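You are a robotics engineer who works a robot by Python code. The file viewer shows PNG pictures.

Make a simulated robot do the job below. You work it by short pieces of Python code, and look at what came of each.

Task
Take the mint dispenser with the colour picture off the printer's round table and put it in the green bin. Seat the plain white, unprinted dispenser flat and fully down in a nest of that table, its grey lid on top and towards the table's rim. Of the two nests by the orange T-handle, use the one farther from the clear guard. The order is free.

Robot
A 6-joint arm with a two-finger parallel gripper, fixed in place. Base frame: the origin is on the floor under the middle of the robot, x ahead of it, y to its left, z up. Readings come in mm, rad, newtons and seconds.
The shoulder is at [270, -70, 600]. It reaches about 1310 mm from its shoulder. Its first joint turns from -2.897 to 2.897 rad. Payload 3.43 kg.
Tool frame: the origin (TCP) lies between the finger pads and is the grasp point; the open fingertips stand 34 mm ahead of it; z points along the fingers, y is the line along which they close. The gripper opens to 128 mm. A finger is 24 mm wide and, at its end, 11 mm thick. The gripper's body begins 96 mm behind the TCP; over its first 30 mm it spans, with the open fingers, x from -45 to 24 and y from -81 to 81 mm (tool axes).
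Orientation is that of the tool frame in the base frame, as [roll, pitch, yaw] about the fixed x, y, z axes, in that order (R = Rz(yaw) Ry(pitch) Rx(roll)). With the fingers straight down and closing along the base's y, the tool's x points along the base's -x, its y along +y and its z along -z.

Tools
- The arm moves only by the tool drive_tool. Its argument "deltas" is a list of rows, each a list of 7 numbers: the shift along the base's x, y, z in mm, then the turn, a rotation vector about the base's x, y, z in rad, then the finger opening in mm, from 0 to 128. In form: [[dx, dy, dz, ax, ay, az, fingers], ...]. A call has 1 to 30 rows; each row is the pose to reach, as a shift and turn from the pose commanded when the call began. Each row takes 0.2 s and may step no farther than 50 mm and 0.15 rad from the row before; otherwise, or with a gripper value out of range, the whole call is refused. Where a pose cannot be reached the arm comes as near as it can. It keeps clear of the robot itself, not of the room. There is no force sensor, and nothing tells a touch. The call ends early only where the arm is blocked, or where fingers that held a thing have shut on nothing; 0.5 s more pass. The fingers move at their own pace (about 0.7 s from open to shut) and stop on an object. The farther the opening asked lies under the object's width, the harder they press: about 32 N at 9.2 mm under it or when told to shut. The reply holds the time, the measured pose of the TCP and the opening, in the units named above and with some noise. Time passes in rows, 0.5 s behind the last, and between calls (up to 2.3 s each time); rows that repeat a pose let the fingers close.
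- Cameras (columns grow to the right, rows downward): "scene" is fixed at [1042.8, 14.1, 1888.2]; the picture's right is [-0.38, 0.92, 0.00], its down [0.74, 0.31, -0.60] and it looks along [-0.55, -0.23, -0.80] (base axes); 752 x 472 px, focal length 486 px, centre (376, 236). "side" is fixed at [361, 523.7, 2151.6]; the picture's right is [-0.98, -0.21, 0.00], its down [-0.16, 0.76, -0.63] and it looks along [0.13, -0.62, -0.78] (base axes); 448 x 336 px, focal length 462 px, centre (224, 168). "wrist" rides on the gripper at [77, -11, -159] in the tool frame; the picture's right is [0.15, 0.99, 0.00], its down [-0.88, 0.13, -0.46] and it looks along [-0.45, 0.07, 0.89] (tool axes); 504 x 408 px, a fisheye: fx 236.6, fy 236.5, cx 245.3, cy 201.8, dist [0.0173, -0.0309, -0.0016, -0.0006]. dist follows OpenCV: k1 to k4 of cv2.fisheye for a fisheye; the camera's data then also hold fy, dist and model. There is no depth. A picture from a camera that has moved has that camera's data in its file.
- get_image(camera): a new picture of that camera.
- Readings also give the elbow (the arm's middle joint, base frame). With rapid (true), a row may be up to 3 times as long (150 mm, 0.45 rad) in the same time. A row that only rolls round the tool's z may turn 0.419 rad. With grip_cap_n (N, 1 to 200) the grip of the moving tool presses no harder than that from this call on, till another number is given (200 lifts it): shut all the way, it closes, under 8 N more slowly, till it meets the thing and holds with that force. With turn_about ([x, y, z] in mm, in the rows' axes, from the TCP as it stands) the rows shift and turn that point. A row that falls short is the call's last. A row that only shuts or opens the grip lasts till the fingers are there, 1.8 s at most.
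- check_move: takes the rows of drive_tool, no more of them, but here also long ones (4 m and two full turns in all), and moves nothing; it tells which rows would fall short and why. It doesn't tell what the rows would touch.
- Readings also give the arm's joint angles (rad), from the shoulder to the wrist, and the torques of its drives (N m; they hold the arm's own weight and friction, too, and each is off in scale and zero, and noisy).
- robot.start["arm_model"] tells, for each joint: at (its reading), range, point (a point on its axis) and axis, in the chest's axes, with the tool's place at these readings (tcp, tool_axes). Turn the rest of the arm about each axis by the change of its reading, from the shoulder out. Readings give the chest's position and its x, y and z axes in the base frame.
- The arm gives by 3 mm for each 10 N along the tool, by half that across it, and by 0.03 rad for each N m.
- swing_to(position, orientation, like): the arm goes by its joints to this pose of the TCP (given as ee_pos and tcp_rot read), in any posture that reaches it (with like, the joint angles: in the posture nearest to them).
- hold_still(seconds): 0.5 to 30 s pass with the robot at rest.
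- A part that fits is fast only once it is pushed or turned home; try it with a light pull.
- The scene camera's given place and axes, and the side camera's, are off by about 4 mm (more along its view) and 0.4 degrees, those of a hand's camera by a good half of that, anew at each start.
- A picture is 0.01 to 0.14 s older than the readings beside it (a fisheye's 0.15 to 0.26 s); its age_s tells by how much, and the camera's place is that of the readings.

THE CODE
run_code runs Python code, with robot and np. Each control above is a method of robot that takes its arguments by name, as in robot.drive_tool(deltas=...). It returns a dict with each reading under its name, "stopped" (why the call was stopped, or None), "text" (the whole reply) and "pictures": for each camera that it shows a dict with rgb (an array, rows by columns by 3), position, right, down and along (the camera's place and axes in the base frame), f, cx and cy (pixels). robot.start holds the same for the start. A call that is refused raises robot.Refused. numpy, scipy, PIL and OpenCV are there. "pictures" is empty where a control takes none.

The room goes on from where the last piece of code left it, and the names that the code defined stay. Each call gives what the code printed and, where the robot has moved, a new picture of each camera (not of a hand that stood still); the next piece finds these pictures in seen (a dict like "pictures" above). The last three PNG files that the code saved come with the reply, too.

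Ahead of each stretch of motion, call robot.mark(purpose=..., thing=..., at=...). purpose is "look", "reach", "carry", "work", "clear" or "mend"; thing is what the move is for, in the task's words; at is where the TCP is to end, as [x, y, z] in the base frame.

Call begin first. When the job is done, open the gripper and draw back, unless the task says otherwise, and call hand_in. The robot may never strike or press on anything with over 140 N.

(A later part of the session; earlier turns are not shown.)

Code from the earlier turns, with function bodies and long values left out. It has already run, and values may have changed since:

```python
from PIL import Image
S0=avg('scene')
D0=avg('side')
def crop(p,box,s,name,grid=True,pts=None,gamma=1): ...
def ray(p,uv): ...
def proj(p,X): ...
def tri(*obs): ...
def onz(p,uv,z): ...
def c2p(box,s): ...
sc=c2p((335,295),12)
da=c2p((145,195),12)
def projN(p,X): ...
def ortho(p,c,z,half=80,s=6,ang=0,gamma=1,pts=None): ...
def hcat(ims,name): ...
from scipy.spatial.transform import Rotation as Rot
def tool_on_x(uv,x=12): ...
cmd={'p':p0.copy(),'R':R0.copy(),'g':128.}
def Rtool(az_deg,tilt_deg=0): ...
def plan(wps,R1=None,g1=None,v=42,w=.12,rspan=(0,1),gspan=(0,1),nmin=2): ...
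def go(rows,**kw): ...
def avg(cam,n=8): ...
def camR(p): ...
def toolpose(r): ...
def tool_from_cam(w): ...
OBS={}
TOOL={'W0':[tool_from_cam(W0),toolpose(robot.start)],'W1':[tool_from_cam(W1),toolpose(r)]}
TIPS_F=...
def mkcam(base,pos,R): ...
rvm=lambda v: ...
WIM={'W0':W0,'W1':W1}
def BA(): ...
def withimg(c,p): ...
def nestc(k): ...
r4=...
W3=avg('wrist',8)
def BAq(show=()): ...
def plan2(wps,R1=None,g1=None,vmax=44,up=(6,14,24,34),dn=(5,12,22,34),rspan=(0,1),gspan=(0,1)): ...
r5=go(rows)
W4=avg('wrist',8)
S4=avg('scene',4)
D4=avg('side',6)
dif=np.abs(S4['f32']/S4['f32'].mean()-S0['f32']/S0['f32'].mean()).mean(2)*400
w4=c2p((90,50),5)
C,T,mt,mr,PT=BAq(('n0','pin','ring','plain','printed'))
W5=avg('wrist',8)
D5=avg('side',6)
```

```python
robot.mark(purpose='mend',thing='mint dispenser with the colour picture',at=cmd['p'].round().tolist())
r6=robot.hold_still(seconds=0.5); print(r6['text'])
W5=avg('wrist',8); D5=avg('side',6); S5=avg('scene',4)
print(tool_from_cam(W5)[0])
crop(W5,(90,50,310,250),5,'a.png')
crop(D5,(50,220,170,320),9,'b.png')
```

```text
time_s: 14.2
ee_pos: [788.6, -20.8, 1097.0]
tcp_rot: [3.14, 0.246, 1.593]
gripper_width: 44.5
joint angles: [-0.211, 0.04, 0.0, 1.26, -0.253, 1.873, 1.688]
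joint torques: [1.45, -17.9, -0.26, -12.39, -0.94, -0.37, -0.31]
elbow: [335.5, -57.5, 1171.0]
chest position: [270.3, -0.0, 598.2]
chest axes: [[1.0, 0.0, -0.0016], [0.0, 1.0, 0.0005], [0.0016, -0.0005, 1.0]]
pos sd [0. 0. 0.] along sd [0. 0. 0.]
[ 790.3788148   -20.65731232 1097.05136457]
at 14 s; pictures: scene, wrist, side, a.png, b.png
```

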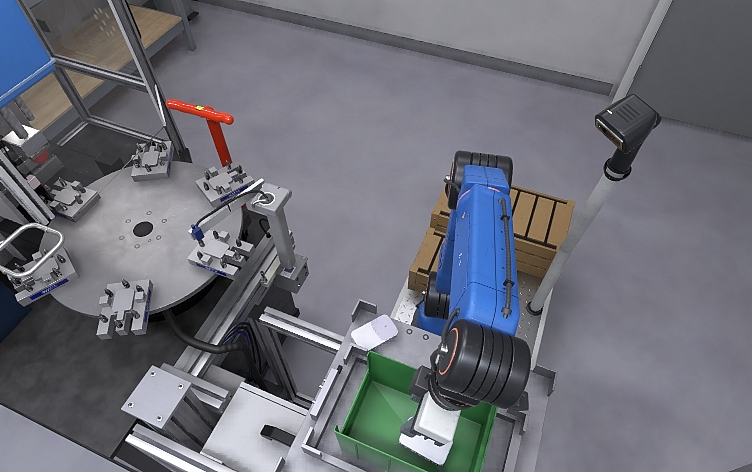

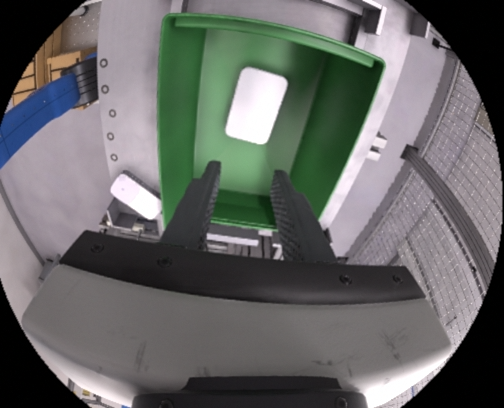

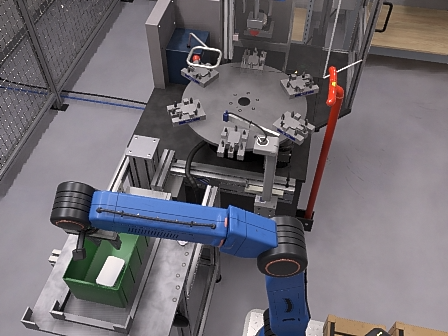

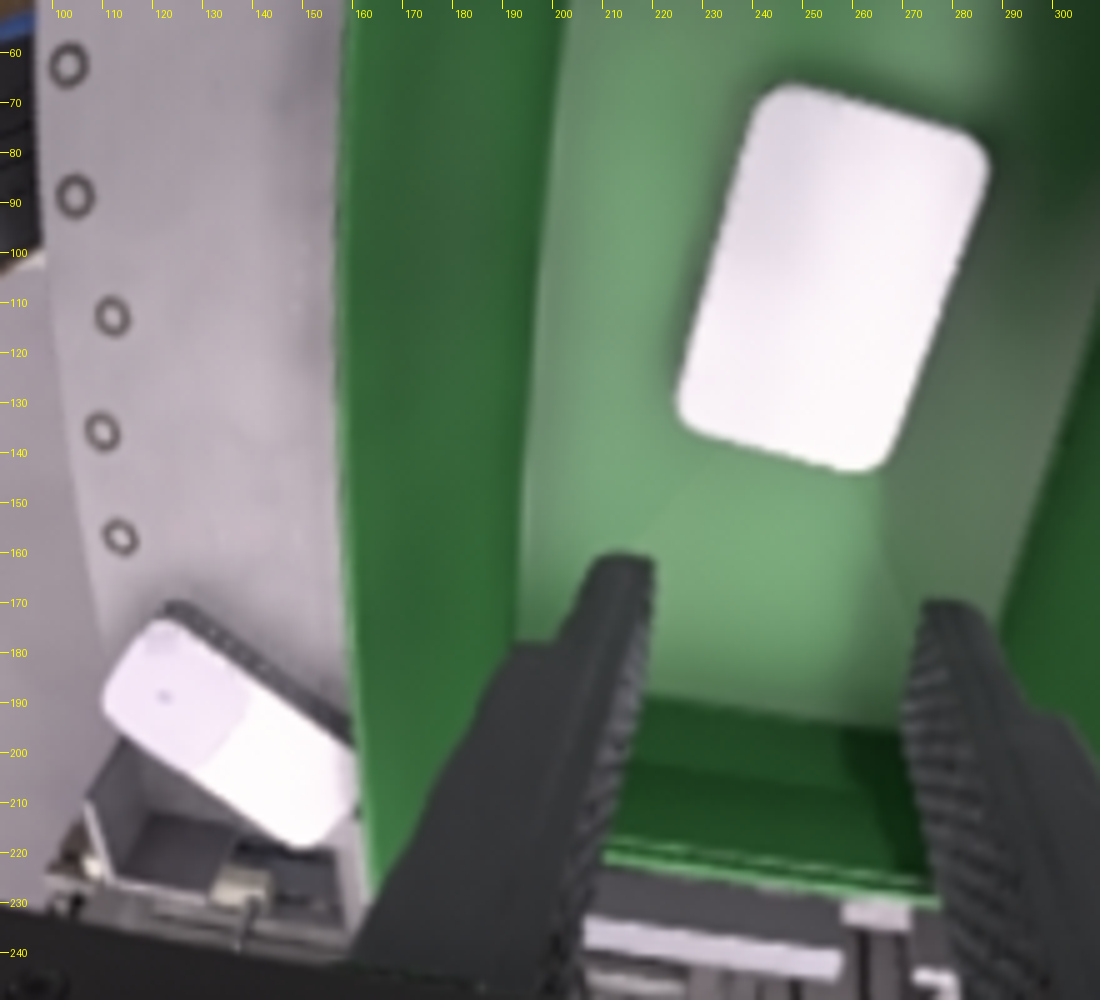

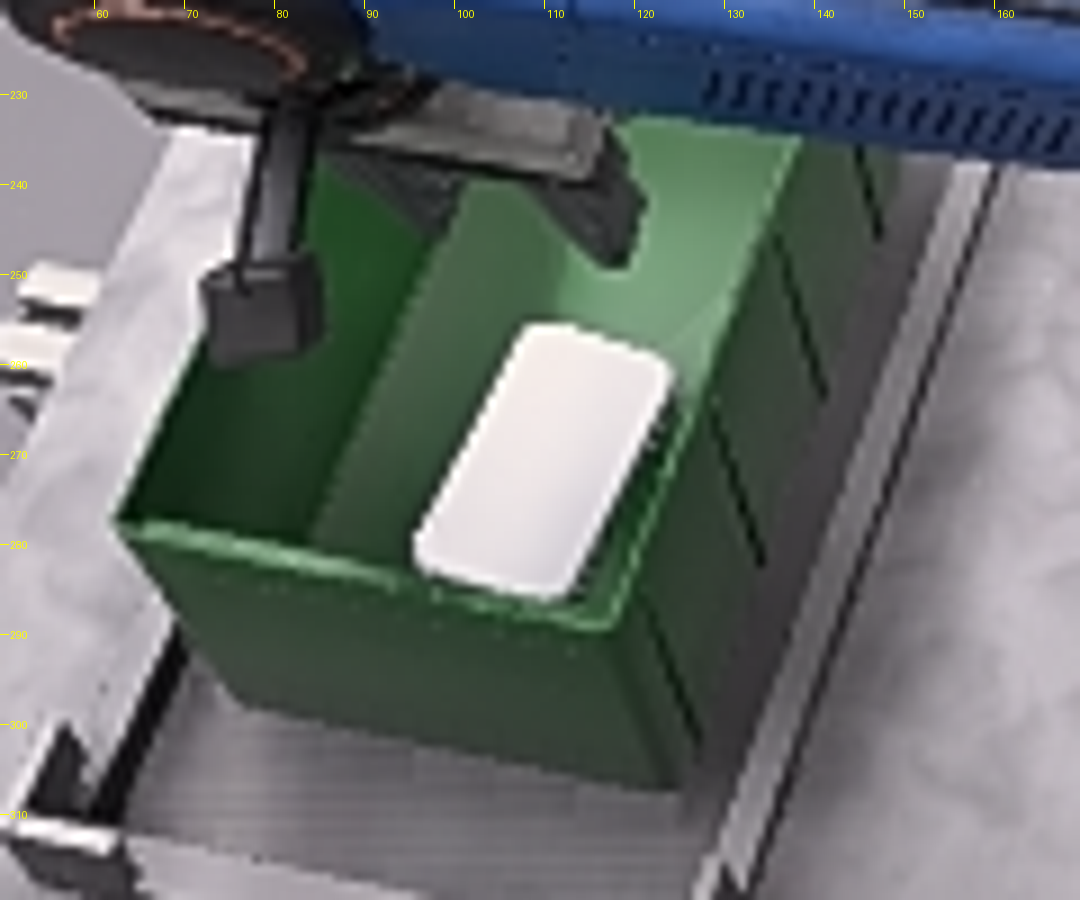

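```python
del TOOL['W4']
TOOL['W5']=[tool_from_cam(W5),toolpose(r6)]; WIM['W5']=W5
for k,q in {'ring5':(69,65),'ring4':(75.5,196),'ring3':(113,316),'ring2':(103,431),'ring1':(120.5,538),'plain dot':(165,696)}.items(): OBS[k].pop('W4'); OBS[k]['W5']=w4(*q)
C,T,mt,mr,PT=BAq(('ring','plain'))
Rp=Rtool(143.3,0); e=Rp[:,0]
cen=PT['plain dot']-24.5*e; print(cen)
Pp=np.r_[(cen+9.5*e)[:2],1043]
cmd['g']=44.5
rows=plan2([(786,-24,1124),(740,-60,1148),(662,-123,1135),(629,-149,1088),Pp],Rp,60,vmax=30,up=(8,18,26),dn=(6,14,24),rspan=(.06,.88),gspan=(.1,.5))
print((rows[:,:3]+cmd['p']).round(0)); ck=robot.check_move(deltas=rows.tolist())['text']; print(ck)
if ck.startswith('every'):
    robot.mark(purpose='reach',thing='plain white, unprinted dispenser',at=[round(Pp[0]),round(Pp[1]),996])
    r7=go(rows)
    W6=avg('wrist',8); S6=avg('scene',6); D6=avg('side',6)
    crop(W6,(140,80,360,280),5,'a.png'); crop(S6,(325,275,425,375),10,'b.png')
```

```text
plain dot [ 613.9 -144.8  974.6] 0.6
ring1 [599.3 -97.2 960.5] 0.3
ring2 [598.3 -61.8 960. ] 0.4
ring3 [605.9 -25.9 960.2] 0.2
ring4 [596.8   8.7 960.9] 0.3
ring5 [595.6  45.  960.2] 0.5
cam [ 1.2 -2.1 -2.8 -3.2  8.7 -1.  -1.1  0.9  3.6 -2.8  2.3 -0.  -2.8 -0.5
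sd first pt [0.52 1.27 1.95]
[ 633.56731782 -159.43954372  974.62902956]
rows 13 max step 29.9 0.112
[[ 788.  -21. 1105.]
 [ 786.  -24. 1123.]
 [ 771.  -36. 1139.]
 [ 749.  -53. 1147.]
 [ 725.  -72. 1147.]
 [ 702.  -91. 1145.]
 [ 679. -109. 1140.]
 [ 657. -127. 1132.]
 [ 639. -140. 1113.]
 [ 629. -149. 1086.]
 [ 627. -153. 1063.]
 [ 626. -154. 1049.]
 [ 626. -154. 1043.]]
every row is in reach
stopped None t 17.3 pos [626.0, -155.0, 1044.5] cmd [ 626.  -153.8 1043. ] rot err [ 0.0055 -0.0003  0.0039] grip 58.3
q [0.234, -0.265, 0.0, 1.653, 0.007, 1.752, 0.403] tau [1.15, -2.35, -0.54, -12.98, -0.67, -0.26, -0.32] elbow [166.6, -43.7, 1164.8]
pos sd [0. 0. 0.] along sd [0. 0. 0.]
at 17 s; pictures: scene, wrist, side, a.png, b.png
```

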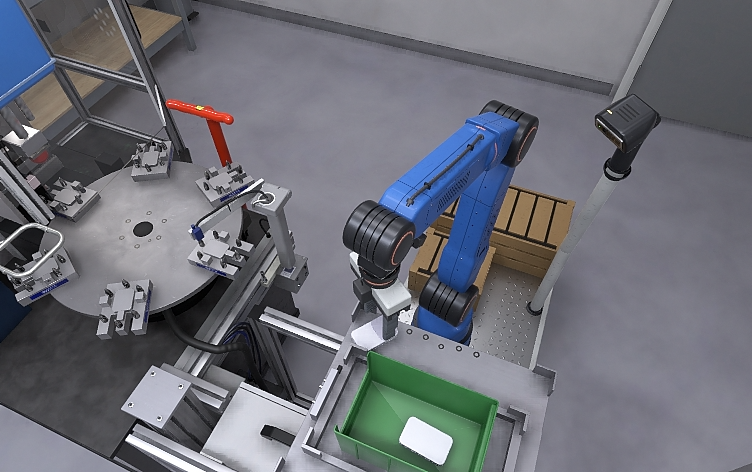

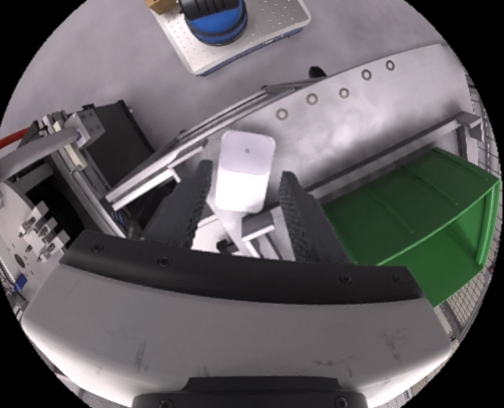

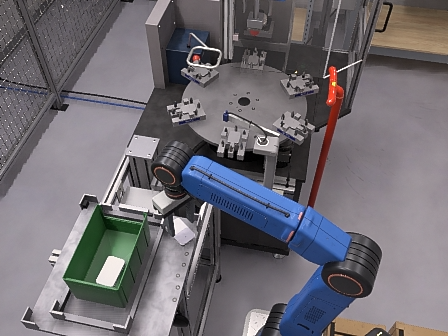

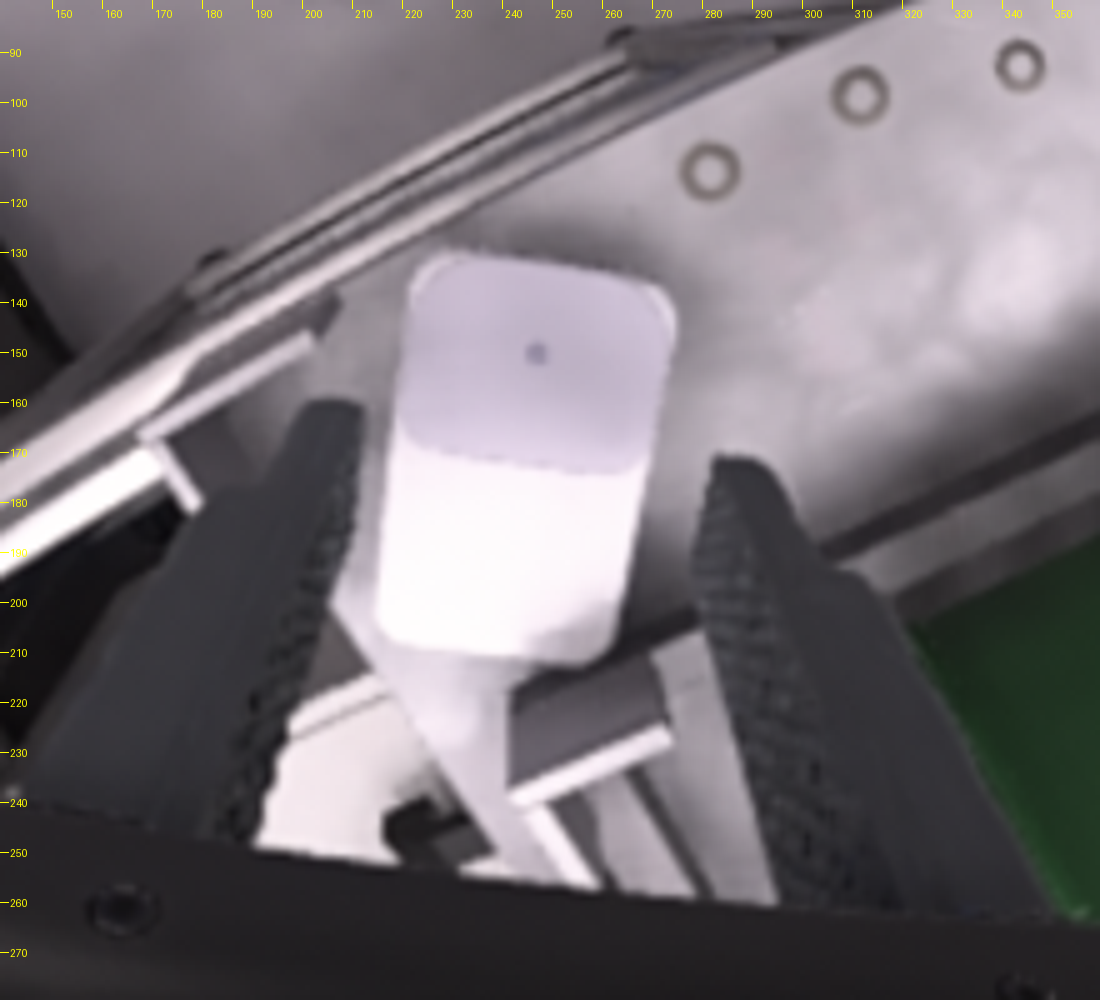

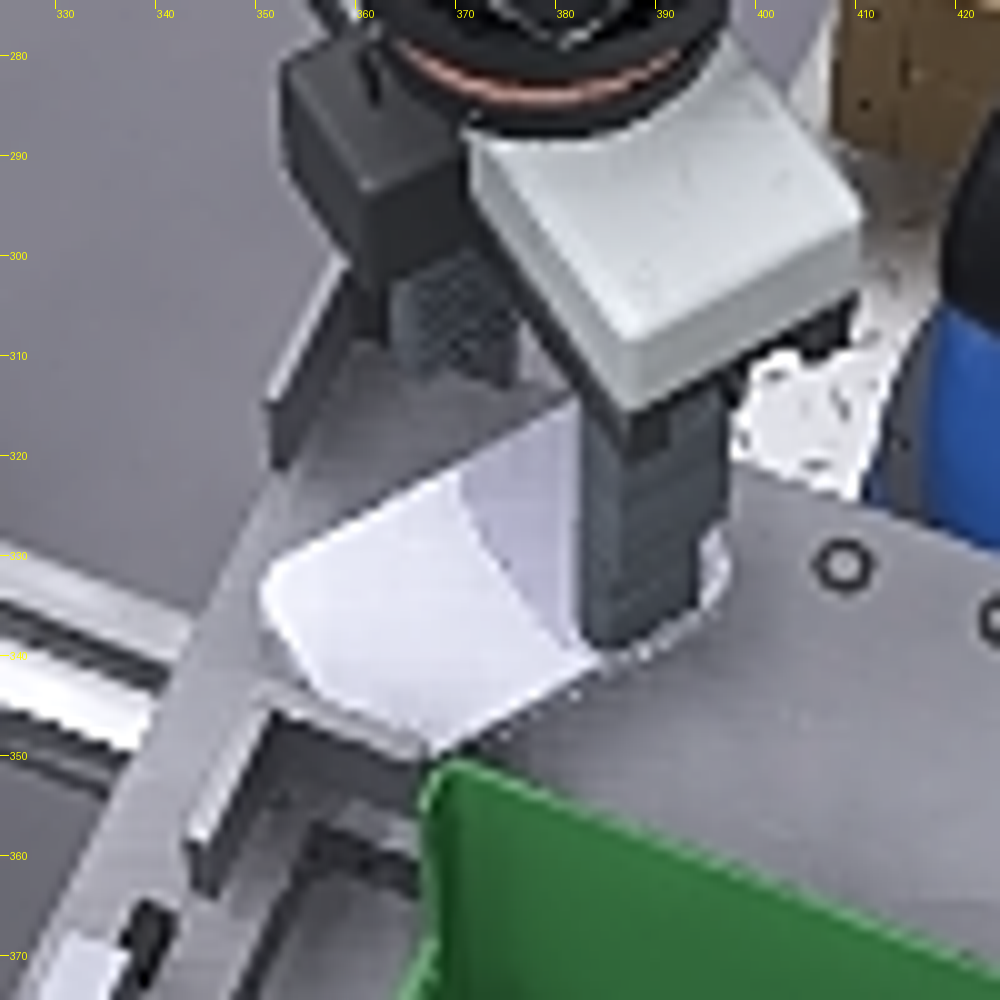

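```python
w6=c2p((140,80),5)
def blob(p,uv,rad=4,ringr=None):
    g=p['f32'].mean(2); u,v=uv
    for _ in range(6):
        ys,xs=np.mgrid[int(v)-rad-2:int(v)+rad+3,int(u)-rad-2:int(u)+rad+3]; d=np.hypot(xs-u,ys-v); a=g[ys,xs]
        m=(d>rad-.5)&(d<rad+1.5); co=np.linalg.lstsq(np.c_[np.ones(m.sum()),xs[m],ys[m]],a[m],rcond=None)[0]
        w=np.clip(co[0]+co[1]*xs+co[2]*ys-a-2,0,None)*(d<=rad); u,v=(w*xs).sum()/w.sum(),(w*ys).sum()/w.sum()
    return np.array([u,v])
TOOL['W6']=[tool_from_cam(W6),toolpose(r7)]; WIM['W6']=W6
for k,q in {'ring3':(1020,65),'ring2':(860,96),'ring1':(710,171),'plain dot':(536,353)}.items(): OBS[k]['W6']=w6(*q)
OBS['ring4']['W6']=blob(W6,(366.5,74.5),7); OBS['ring5']['W6']=blob(W6,(390,65),7); print(OBS['ring4']['W6'],OBS['ring5']['W6'],blob(W6,w6(536,353)),w6(536,353))
OBS['brk in corner']={'W6':w6(162,439),'S':sc(297,70)}
OBS['brk in end']={'W6':w6(316,346),'S':sc(500,133)}
OBS['brk in end bottom']={'W6':w6(341,302),'S':sc(500,222)}
OBS['brk2 corner']={'W6':w6(507,793),'S':sc(193,575),'D':da(250,232)}
C,T,mt,mr,PT=BAq(('ring','plain','brk','n0','printed','pic'))
print(T['W6'][0],TOOL['W6'][0][0],Rot.from_matrix(T['W6'][1]@Rp.T).as_rotvec())
hcat([ortho(p,cen,973,70,5,np.radians(53.3)) for p in (C['W6'],withimg(C['S'],S0))],'a.png')
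hcat([ortho(p,cen,960,70,3.8,np.radians(53.3)) for p in (C['W6'],C['W5'],withimg(C['S'],S0))],'b.png')
crop(S6,(385,400,465,472),12,'c.png')
```

```text
[366.01513074  74.1351058 ] [389.70132435  64.88865462] [246.96625357 150.23076136] (246.7, 150.1)
printed dot [ 557.3 -571.7  947.2] 0.5
plain dot [ 613.8 -145.7  973.9] 0.6
ring1 [599.1 -98.  959.8] 0.3
ring2 [598.1 -62.7 959.2] 0.3
ring3 [605.6 -26.8 959.2] 0.2
ring4 [596.2   7.7 959.4] 0.4
ring5 [595.2  44.  959. ] 0.4
n0 +x out [ 603.9 -531.6  924. ] 1.3
n0 +x in [ 582.  -532.2  923.9] 1.0
n0 -x in [ 532.6 -532.5  924.1] 0.8
n0 -x out [ 509.8 -533.9  922.6] 0.7
n0 inner +x [ 606.7 -660.1  923.9] 1.0
pic dot [ 565.4 -622.4  945.1] 0.3
brk in corner [ 589.3 -213.8  993.1] 0.5
brk in end [ 588.5 -176.9  996. ] 0.7
brk in end bottom [ 587.6 -176.9  962.1] 0.4
brk2 corner [ 685.9 -190.6 1002.3] 0.6
cam [ 1.6 -4.  -4.2 -2.3  9.5 -1.2 -2.1 -0.1  2.4 -2.9  1.9  0.7 -2.9 -0.6
sd first pt [0.52 1.25 1.94]
[ 626.54870694 -153.94201394 1044.53296745] [ 627.25739563 -154.21755455 1044.70959837] [ 0.00550316 -0.00133325  0.00381336]
at 17 s; pictures: a.png, b.png, c.png
```

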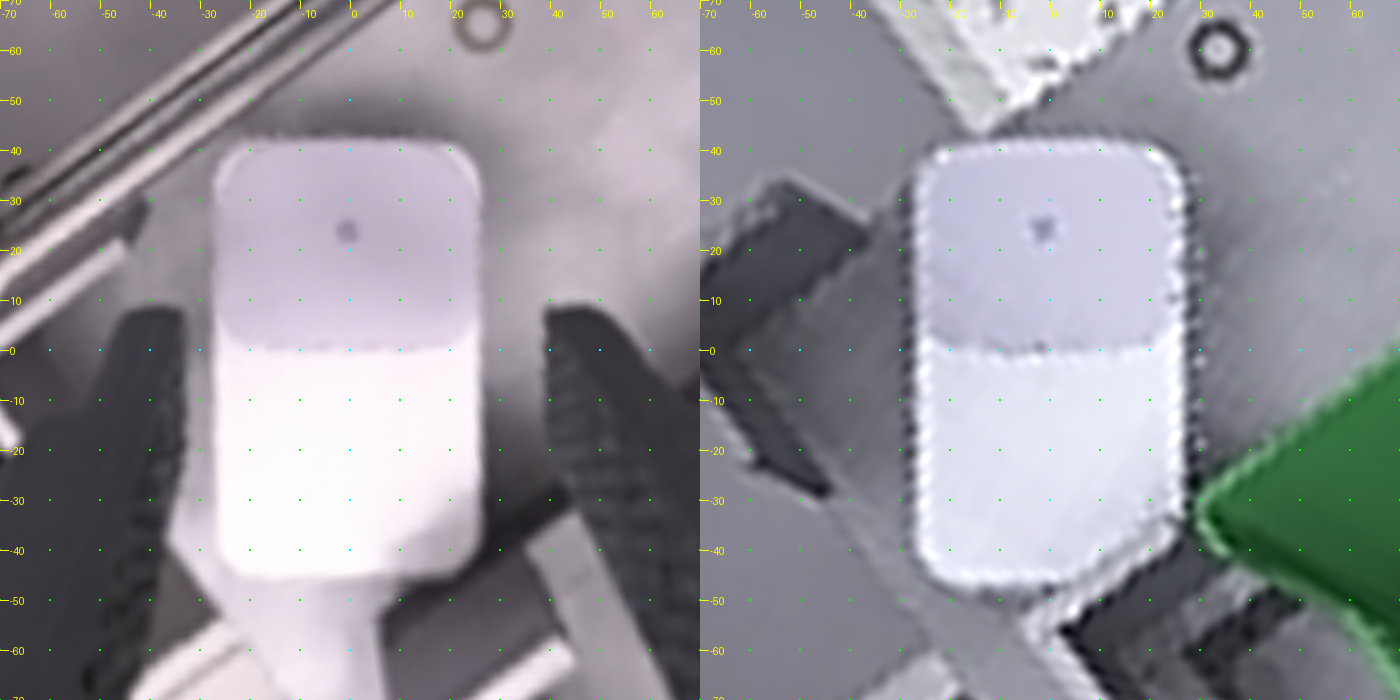

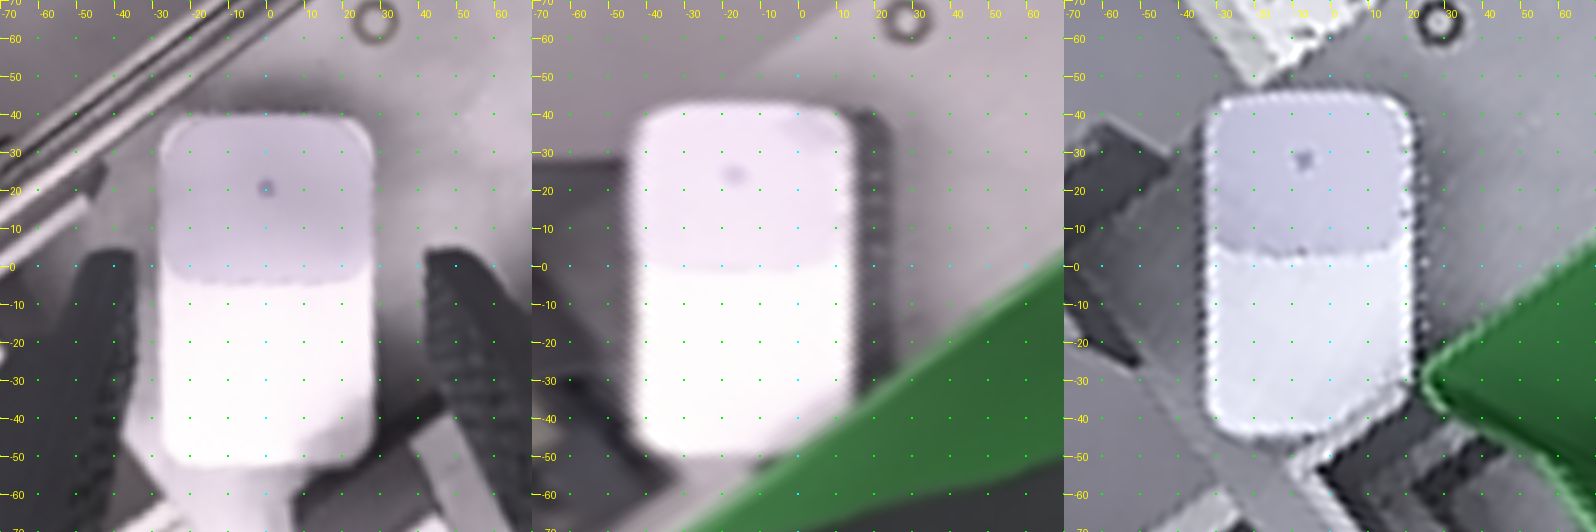

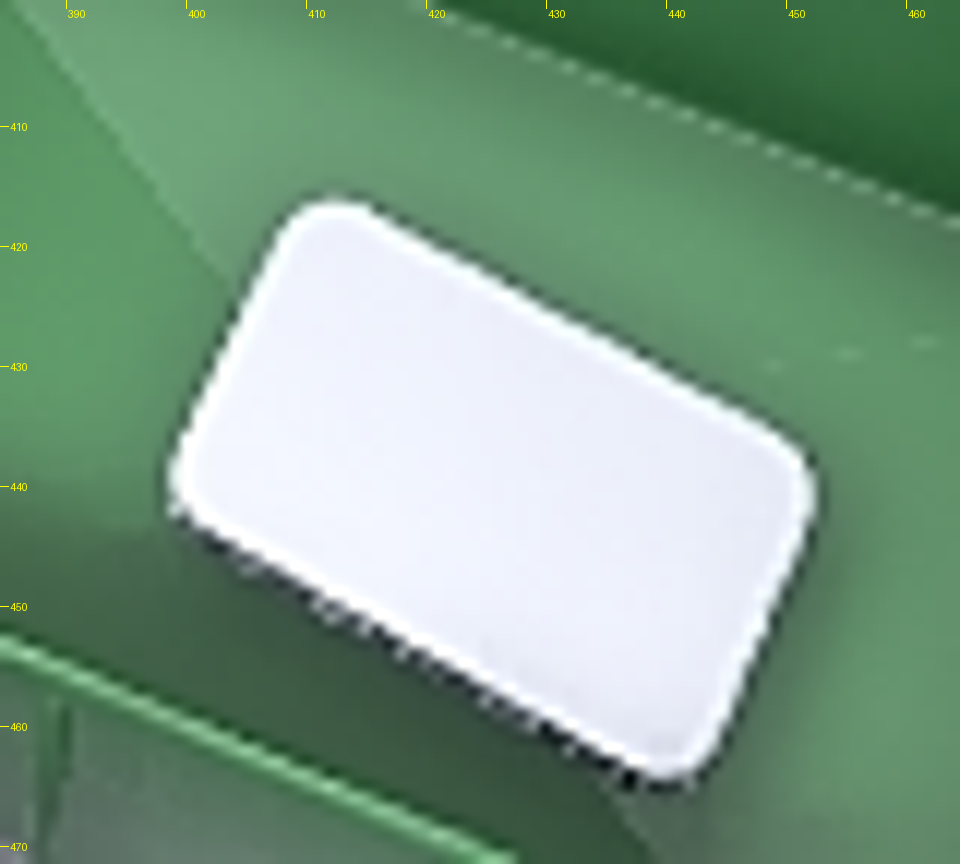

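```python
uhat=np.array([np.cos(np.radians(53.3)),np.sin(np.radians(53.3)),0])
cen2=cen-.4*uhat-1.3*e
Pp=np.r_[(cen2+11.3*e)[:2],994.2]
off_p=T['W6'][0]-cmd['p']; off_R=T['W6'][1]@cmd['R'].T
rows=plan([Pp+[0,0,32]-off_p,Pp-off_p],off_R.T@Rp,v=13,rspan=(0,.5))
r8=go(rows); print(Pp)
W7=avg('wrist',8); S7=avg('scene',6); D7=avg('side',6)
print(tool_from_cam(W7)[0])
crop(W7,(140,80,360,280),5,'a.png'); crop(S7,(325,275,425,375),10,'b.png'); crop(D7,(145,195,225,265),12,'c.png')
```

```text
stopped None t 18.8 pos [625.2, -153.4, 994.3] cmd [ 624.7 -153.6  992.7] rot err [ 0.005  -0.0047 -0.0022] grip 58.4
q [0.23, -0.288, 0.0, 1.775, -0.002, 1.651, 0.415] tau [1.29, -1.11, -0.54, -11.9, -0.84, -0.49, -0.34] elbow [155.9, -41.9, 1161.4]
[ 625.31051132 -153.7840025   994.2       ]
pos sd [0. 0. 0.] along sd [0. 0. 0.]
[ 625.78851779 -155.00334559  993.46272558]
at 19 s; pictures: scene, wrist, side, a.png, b.png, c.png
```

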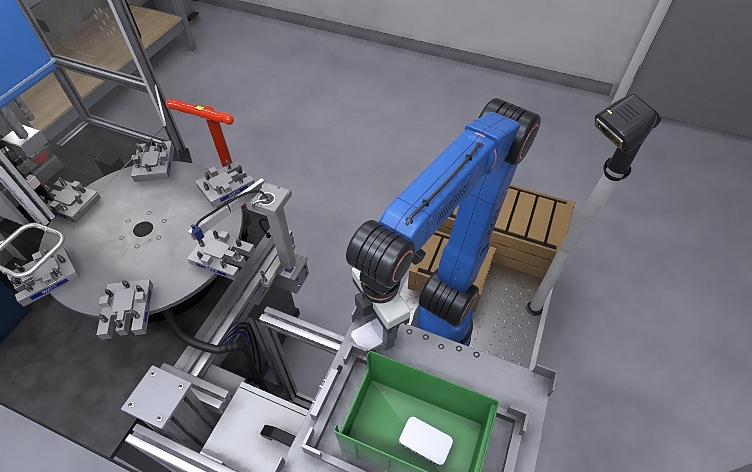

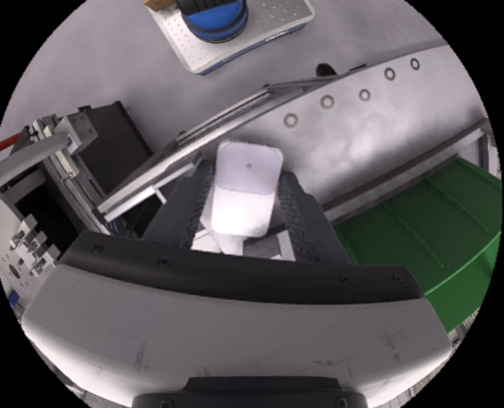

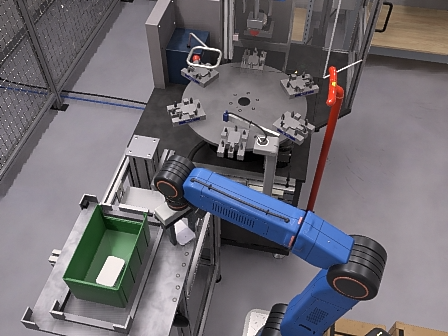

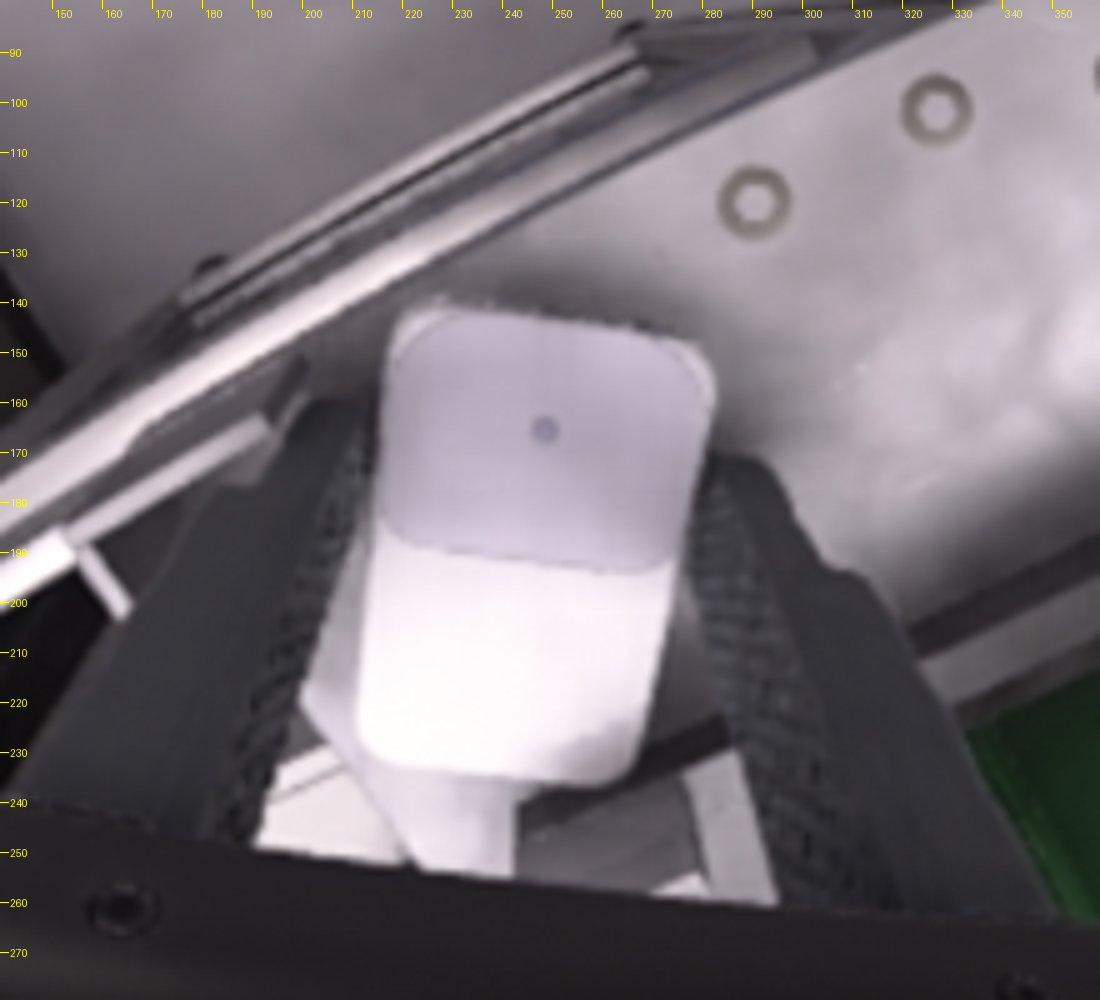

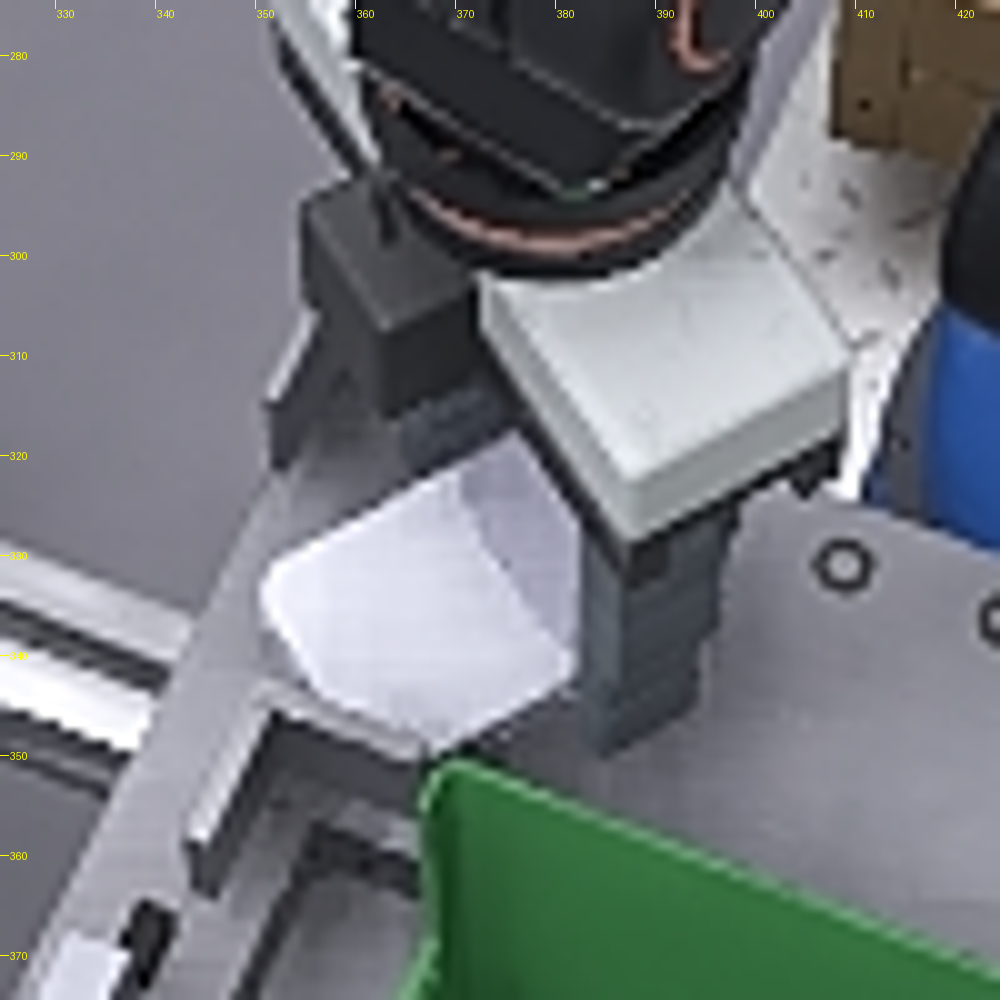

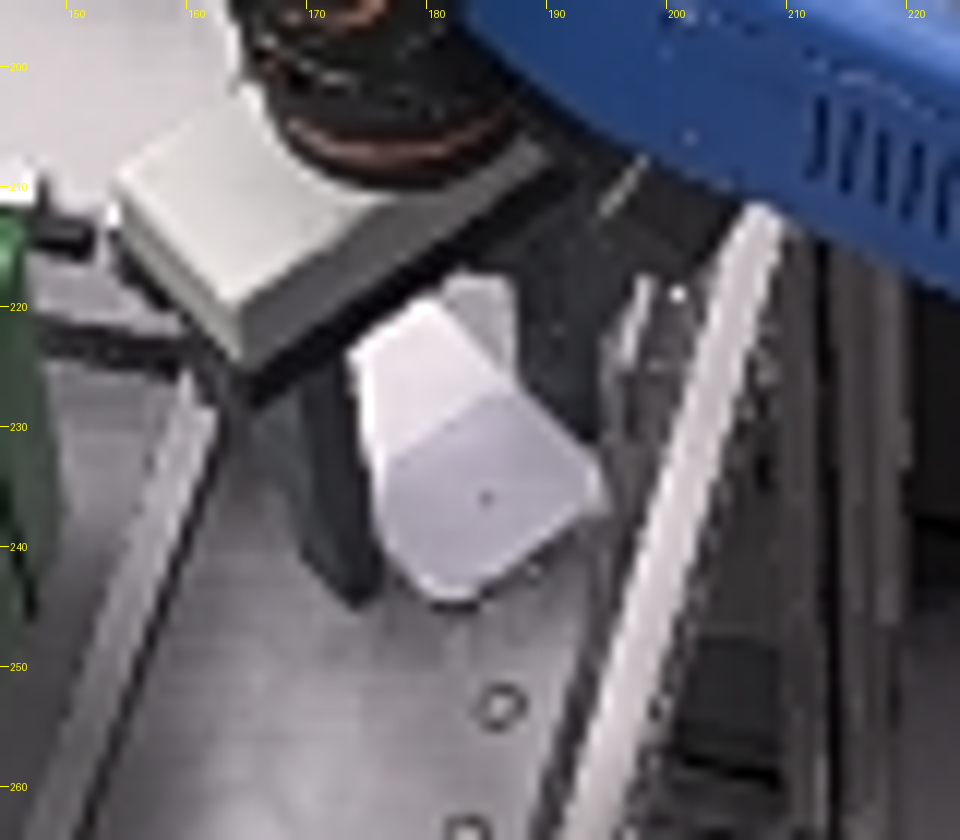

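```python
s7=c2p((325,275),10)
TOOL['W7']=[tool_from_cam(W7),toolpose(r8)]; WIM['W7']=W7
OBS['plain dot']['W6']=blob(W6,w6(536,353)); OBS['plain dot']['W7']=blob(W7,w6(545,431))
for k,q in {'ring1':w6(754,203),'ring2':w6(937,110),'ring3':(364.5,95),'ring4':(391,74),'ring5':(415,64)}.items(): OBS[k]['W7']=q if k in('ring1','ring2') else blob(W7,q,8)
TIPS_F+=[('S','W7',s7(607,757),(-12,1,58.4,8.5)),('S','W7',s7(698,710),(12,1,58.4,8.5)),('D','W7',da(303,562),(-12,1,58.4,8.5)),('D','W7',da(355,610),(12,1,58.4,8.5))]
print(tri((C['S'],s7(607,757)),(C['D'],da(303,562))),tri((C['S'],s7(698,710)),(C['D'],da(355,610))),tri((C['S'],OBS['ring1']['S']),(C['D'],OBS['ring1']['D'])))
C,T,mt,mr,PT=BAq(('ring','plain','n0','printed','pic','tip','nestT','table'))
print(T['W7'][0],mt)
WT=mkcam(W7,mt,mr)
print('dot in tool',T['W7'][1].T@(PT['plain dot']-T['W7'][0]))
print('printed dot in tool',T['W3'][1].T@(PT['printed dot']-T['W3'][0]))
```

```text
(array([ 657.2, -127.7,  958.1]), [0.6, 0.6]) (array([ 640.9, -115. ,  960.4]), [0.6, 0.6]) (array([599.1, -98.1, 959.3]), [0.1, 0.1])
printed dot [ 557.2 -571.6  947.6] 0.5
nestT corner inner near [ 431.  -711.   922.7] 0.3
nestT corner inner far [ 386.  -792.1  923.3] 0.4
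nestT corner outer near [ 319.3 -647.1  923.6] 0.3
plain dot [ 613.5 -145.3  973.6] 1.4
ring1 [598.8 -98.1 959.3] 0.5
ring2 [597.8 -62.8 958.7] 0.3
ring3 [605.2 -27.  958.3] 0.5
ring4 [595.9   7.4 958.4] 0.8
ring5 [595.   43.8 958.1] 1.0
table centre [ 562.2 -833.9  901.8] 0.3
n0 +x out [ 603.8 -531.4  924.4] 1.2
n0 +x in [ 581.9 -532.   924.3] 1.1
n0 -x in [ 532.5 -532.4  924.5] 0.8
n0 -x out [ 509.7 -533.7  922.9] 0.7
n0 inner +x [ 606.6 -659.9  924.4] 1.0
pic dot [ 565.3 -622.2  945.5] 0.3
tip [-1.3  1.3]
tip [-0.2  0. ]
tip [0.6 1.4]
tip [-1.  -0.8]
tip [-1.8  0.1]
tip [-0.1 -1.4]
tip [-0.7 -2.4]
tip [ 0.3 -0.1]
cam [ 2.  -4.4 -4.6 -2.5 10.  -1.7 -3.5  0.6  2.  -3.5  1.2  1.  -3.  -0.9
sd first pt [0.51 1.23 1.9 ]
[ 625.76215829 -153.81898036  994.84031704] [  73.9968434   -11.93231459 -157.4552108 ]
dot in tool [14.95053125 -0.61520512 21.17247103]
printed dot in tool [10.78255807  0.72962948 14.62440275]
at 19 s; pictures: none, as the robot has not moved
```

```python
r9=go([[0,0,0,0,0,0,0]]*3,grip_cap_n=200)
W8=avg('wrist',8); S8=avg('scene',6); D8=avg('side',6)
crop(W8,(140,80,360,280),5,'a.png'); crop(S8,(325,275,425,375),10,'b.png')
print(blob(W7,w6(545,431)),blob(W8,w6(545,431)))
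```

```text
stopped None t 19.9 pos [625.1, -153.6, 994.3] cmd [ 624.7 -153.6  992.7] rot err [ 0.0062 -0.0031 -0.0022] grip 53.0
q [0.23, -0.288, 0.0, 1.775, 0.0, 1.653, 0.414] tau [1.38, -0.74, -0.28, -11.15, -1.15, -0.01, -0.24] elbow [157.1, -43.1, 1160.4]
pos sd [0. 0. 0.] along sd [0. 0. 0.]
[248.56386041 165.4447831 ] [248.43072642 167.49681523]
at 20 s; pictures: scene, wrist, side, a.png, b.png
```

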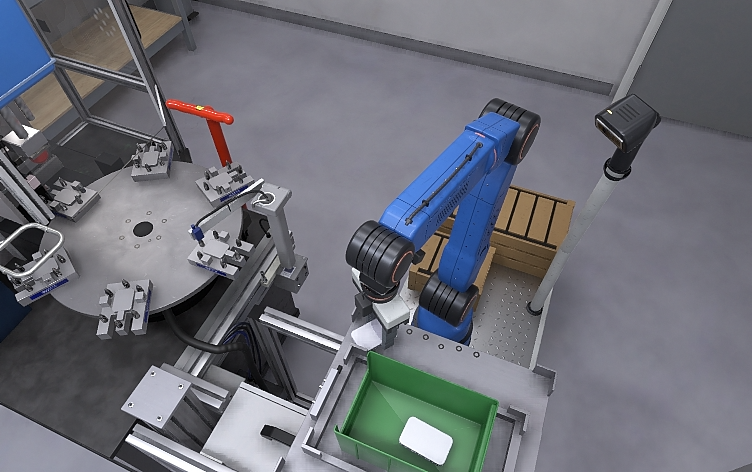

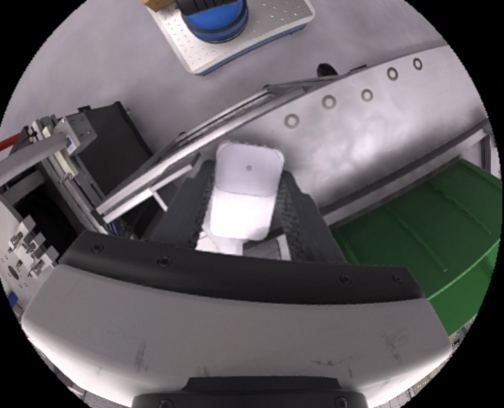

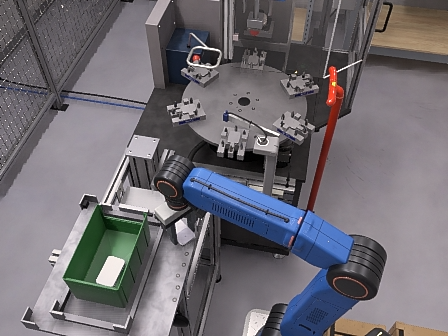

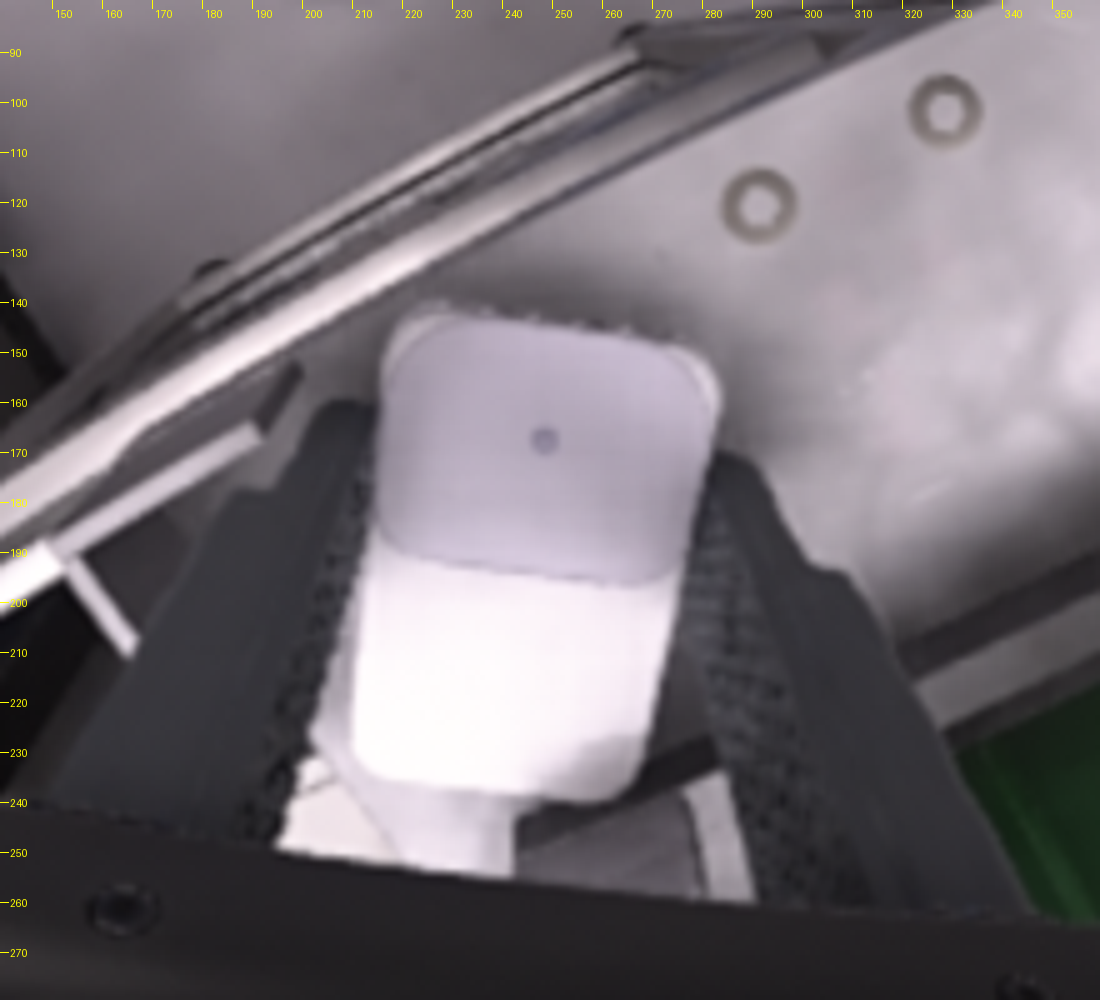

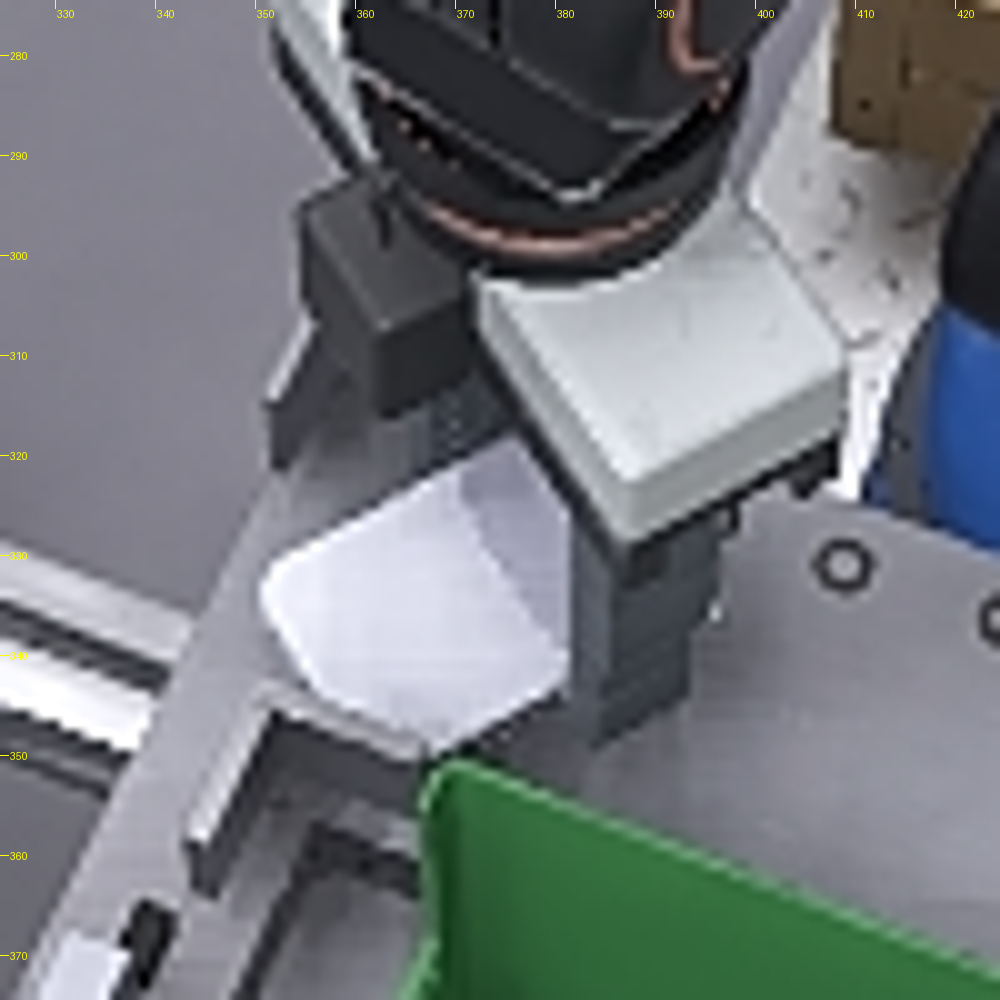

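```python
robot.mark(purpose='carry',thing='plain white, unprinted dispenser',at=[353,-720,967])
rows=plan([cmd['p']+[0,0,30],cmd['p']+[-1,-1,58]],v=16)
r10=go(rows)
W9=avg('wrist',8); S9=avg('scene',6); D9=avg('side',6)
print(blob(W8,w6(545,440)),blob(W9,w6(545,440)))
crop(W9,(140,80,360,280),5,'a.png'); crop(S9,(325,275,425,375),10,'b.png')
ov=np.stack([W8['rgb'][...,1],W9['rgb'][...,1],W9['rgb'][...,1]],-1); crop(ov,(180,130,320,250),8,'c.png')
```

```text
stopped None t 21.2 pos [623.1, -154.5, 1049.9] cmd [ 623.7 -154.6 1050.7] rot err [ 0.0068 -0.0023 -0.0002] grip 53.0
q [0.234, -0.267, 0.0, 1.639, 0.0, 1.77, 0.41] tau [1.95, -2.35, -0.23, -12.94, -0.67, -0.33, -0.32] elbow [165.4, -45.1, 1166.5]
pos sd [0. 0. 0.] along sd [0. 0. 0.]
[248.43072642 167.49681523] [248.41364669 167.48838335]
at 21 s; pictures: scene, wrist, side, a.png, b.png, c.png
```

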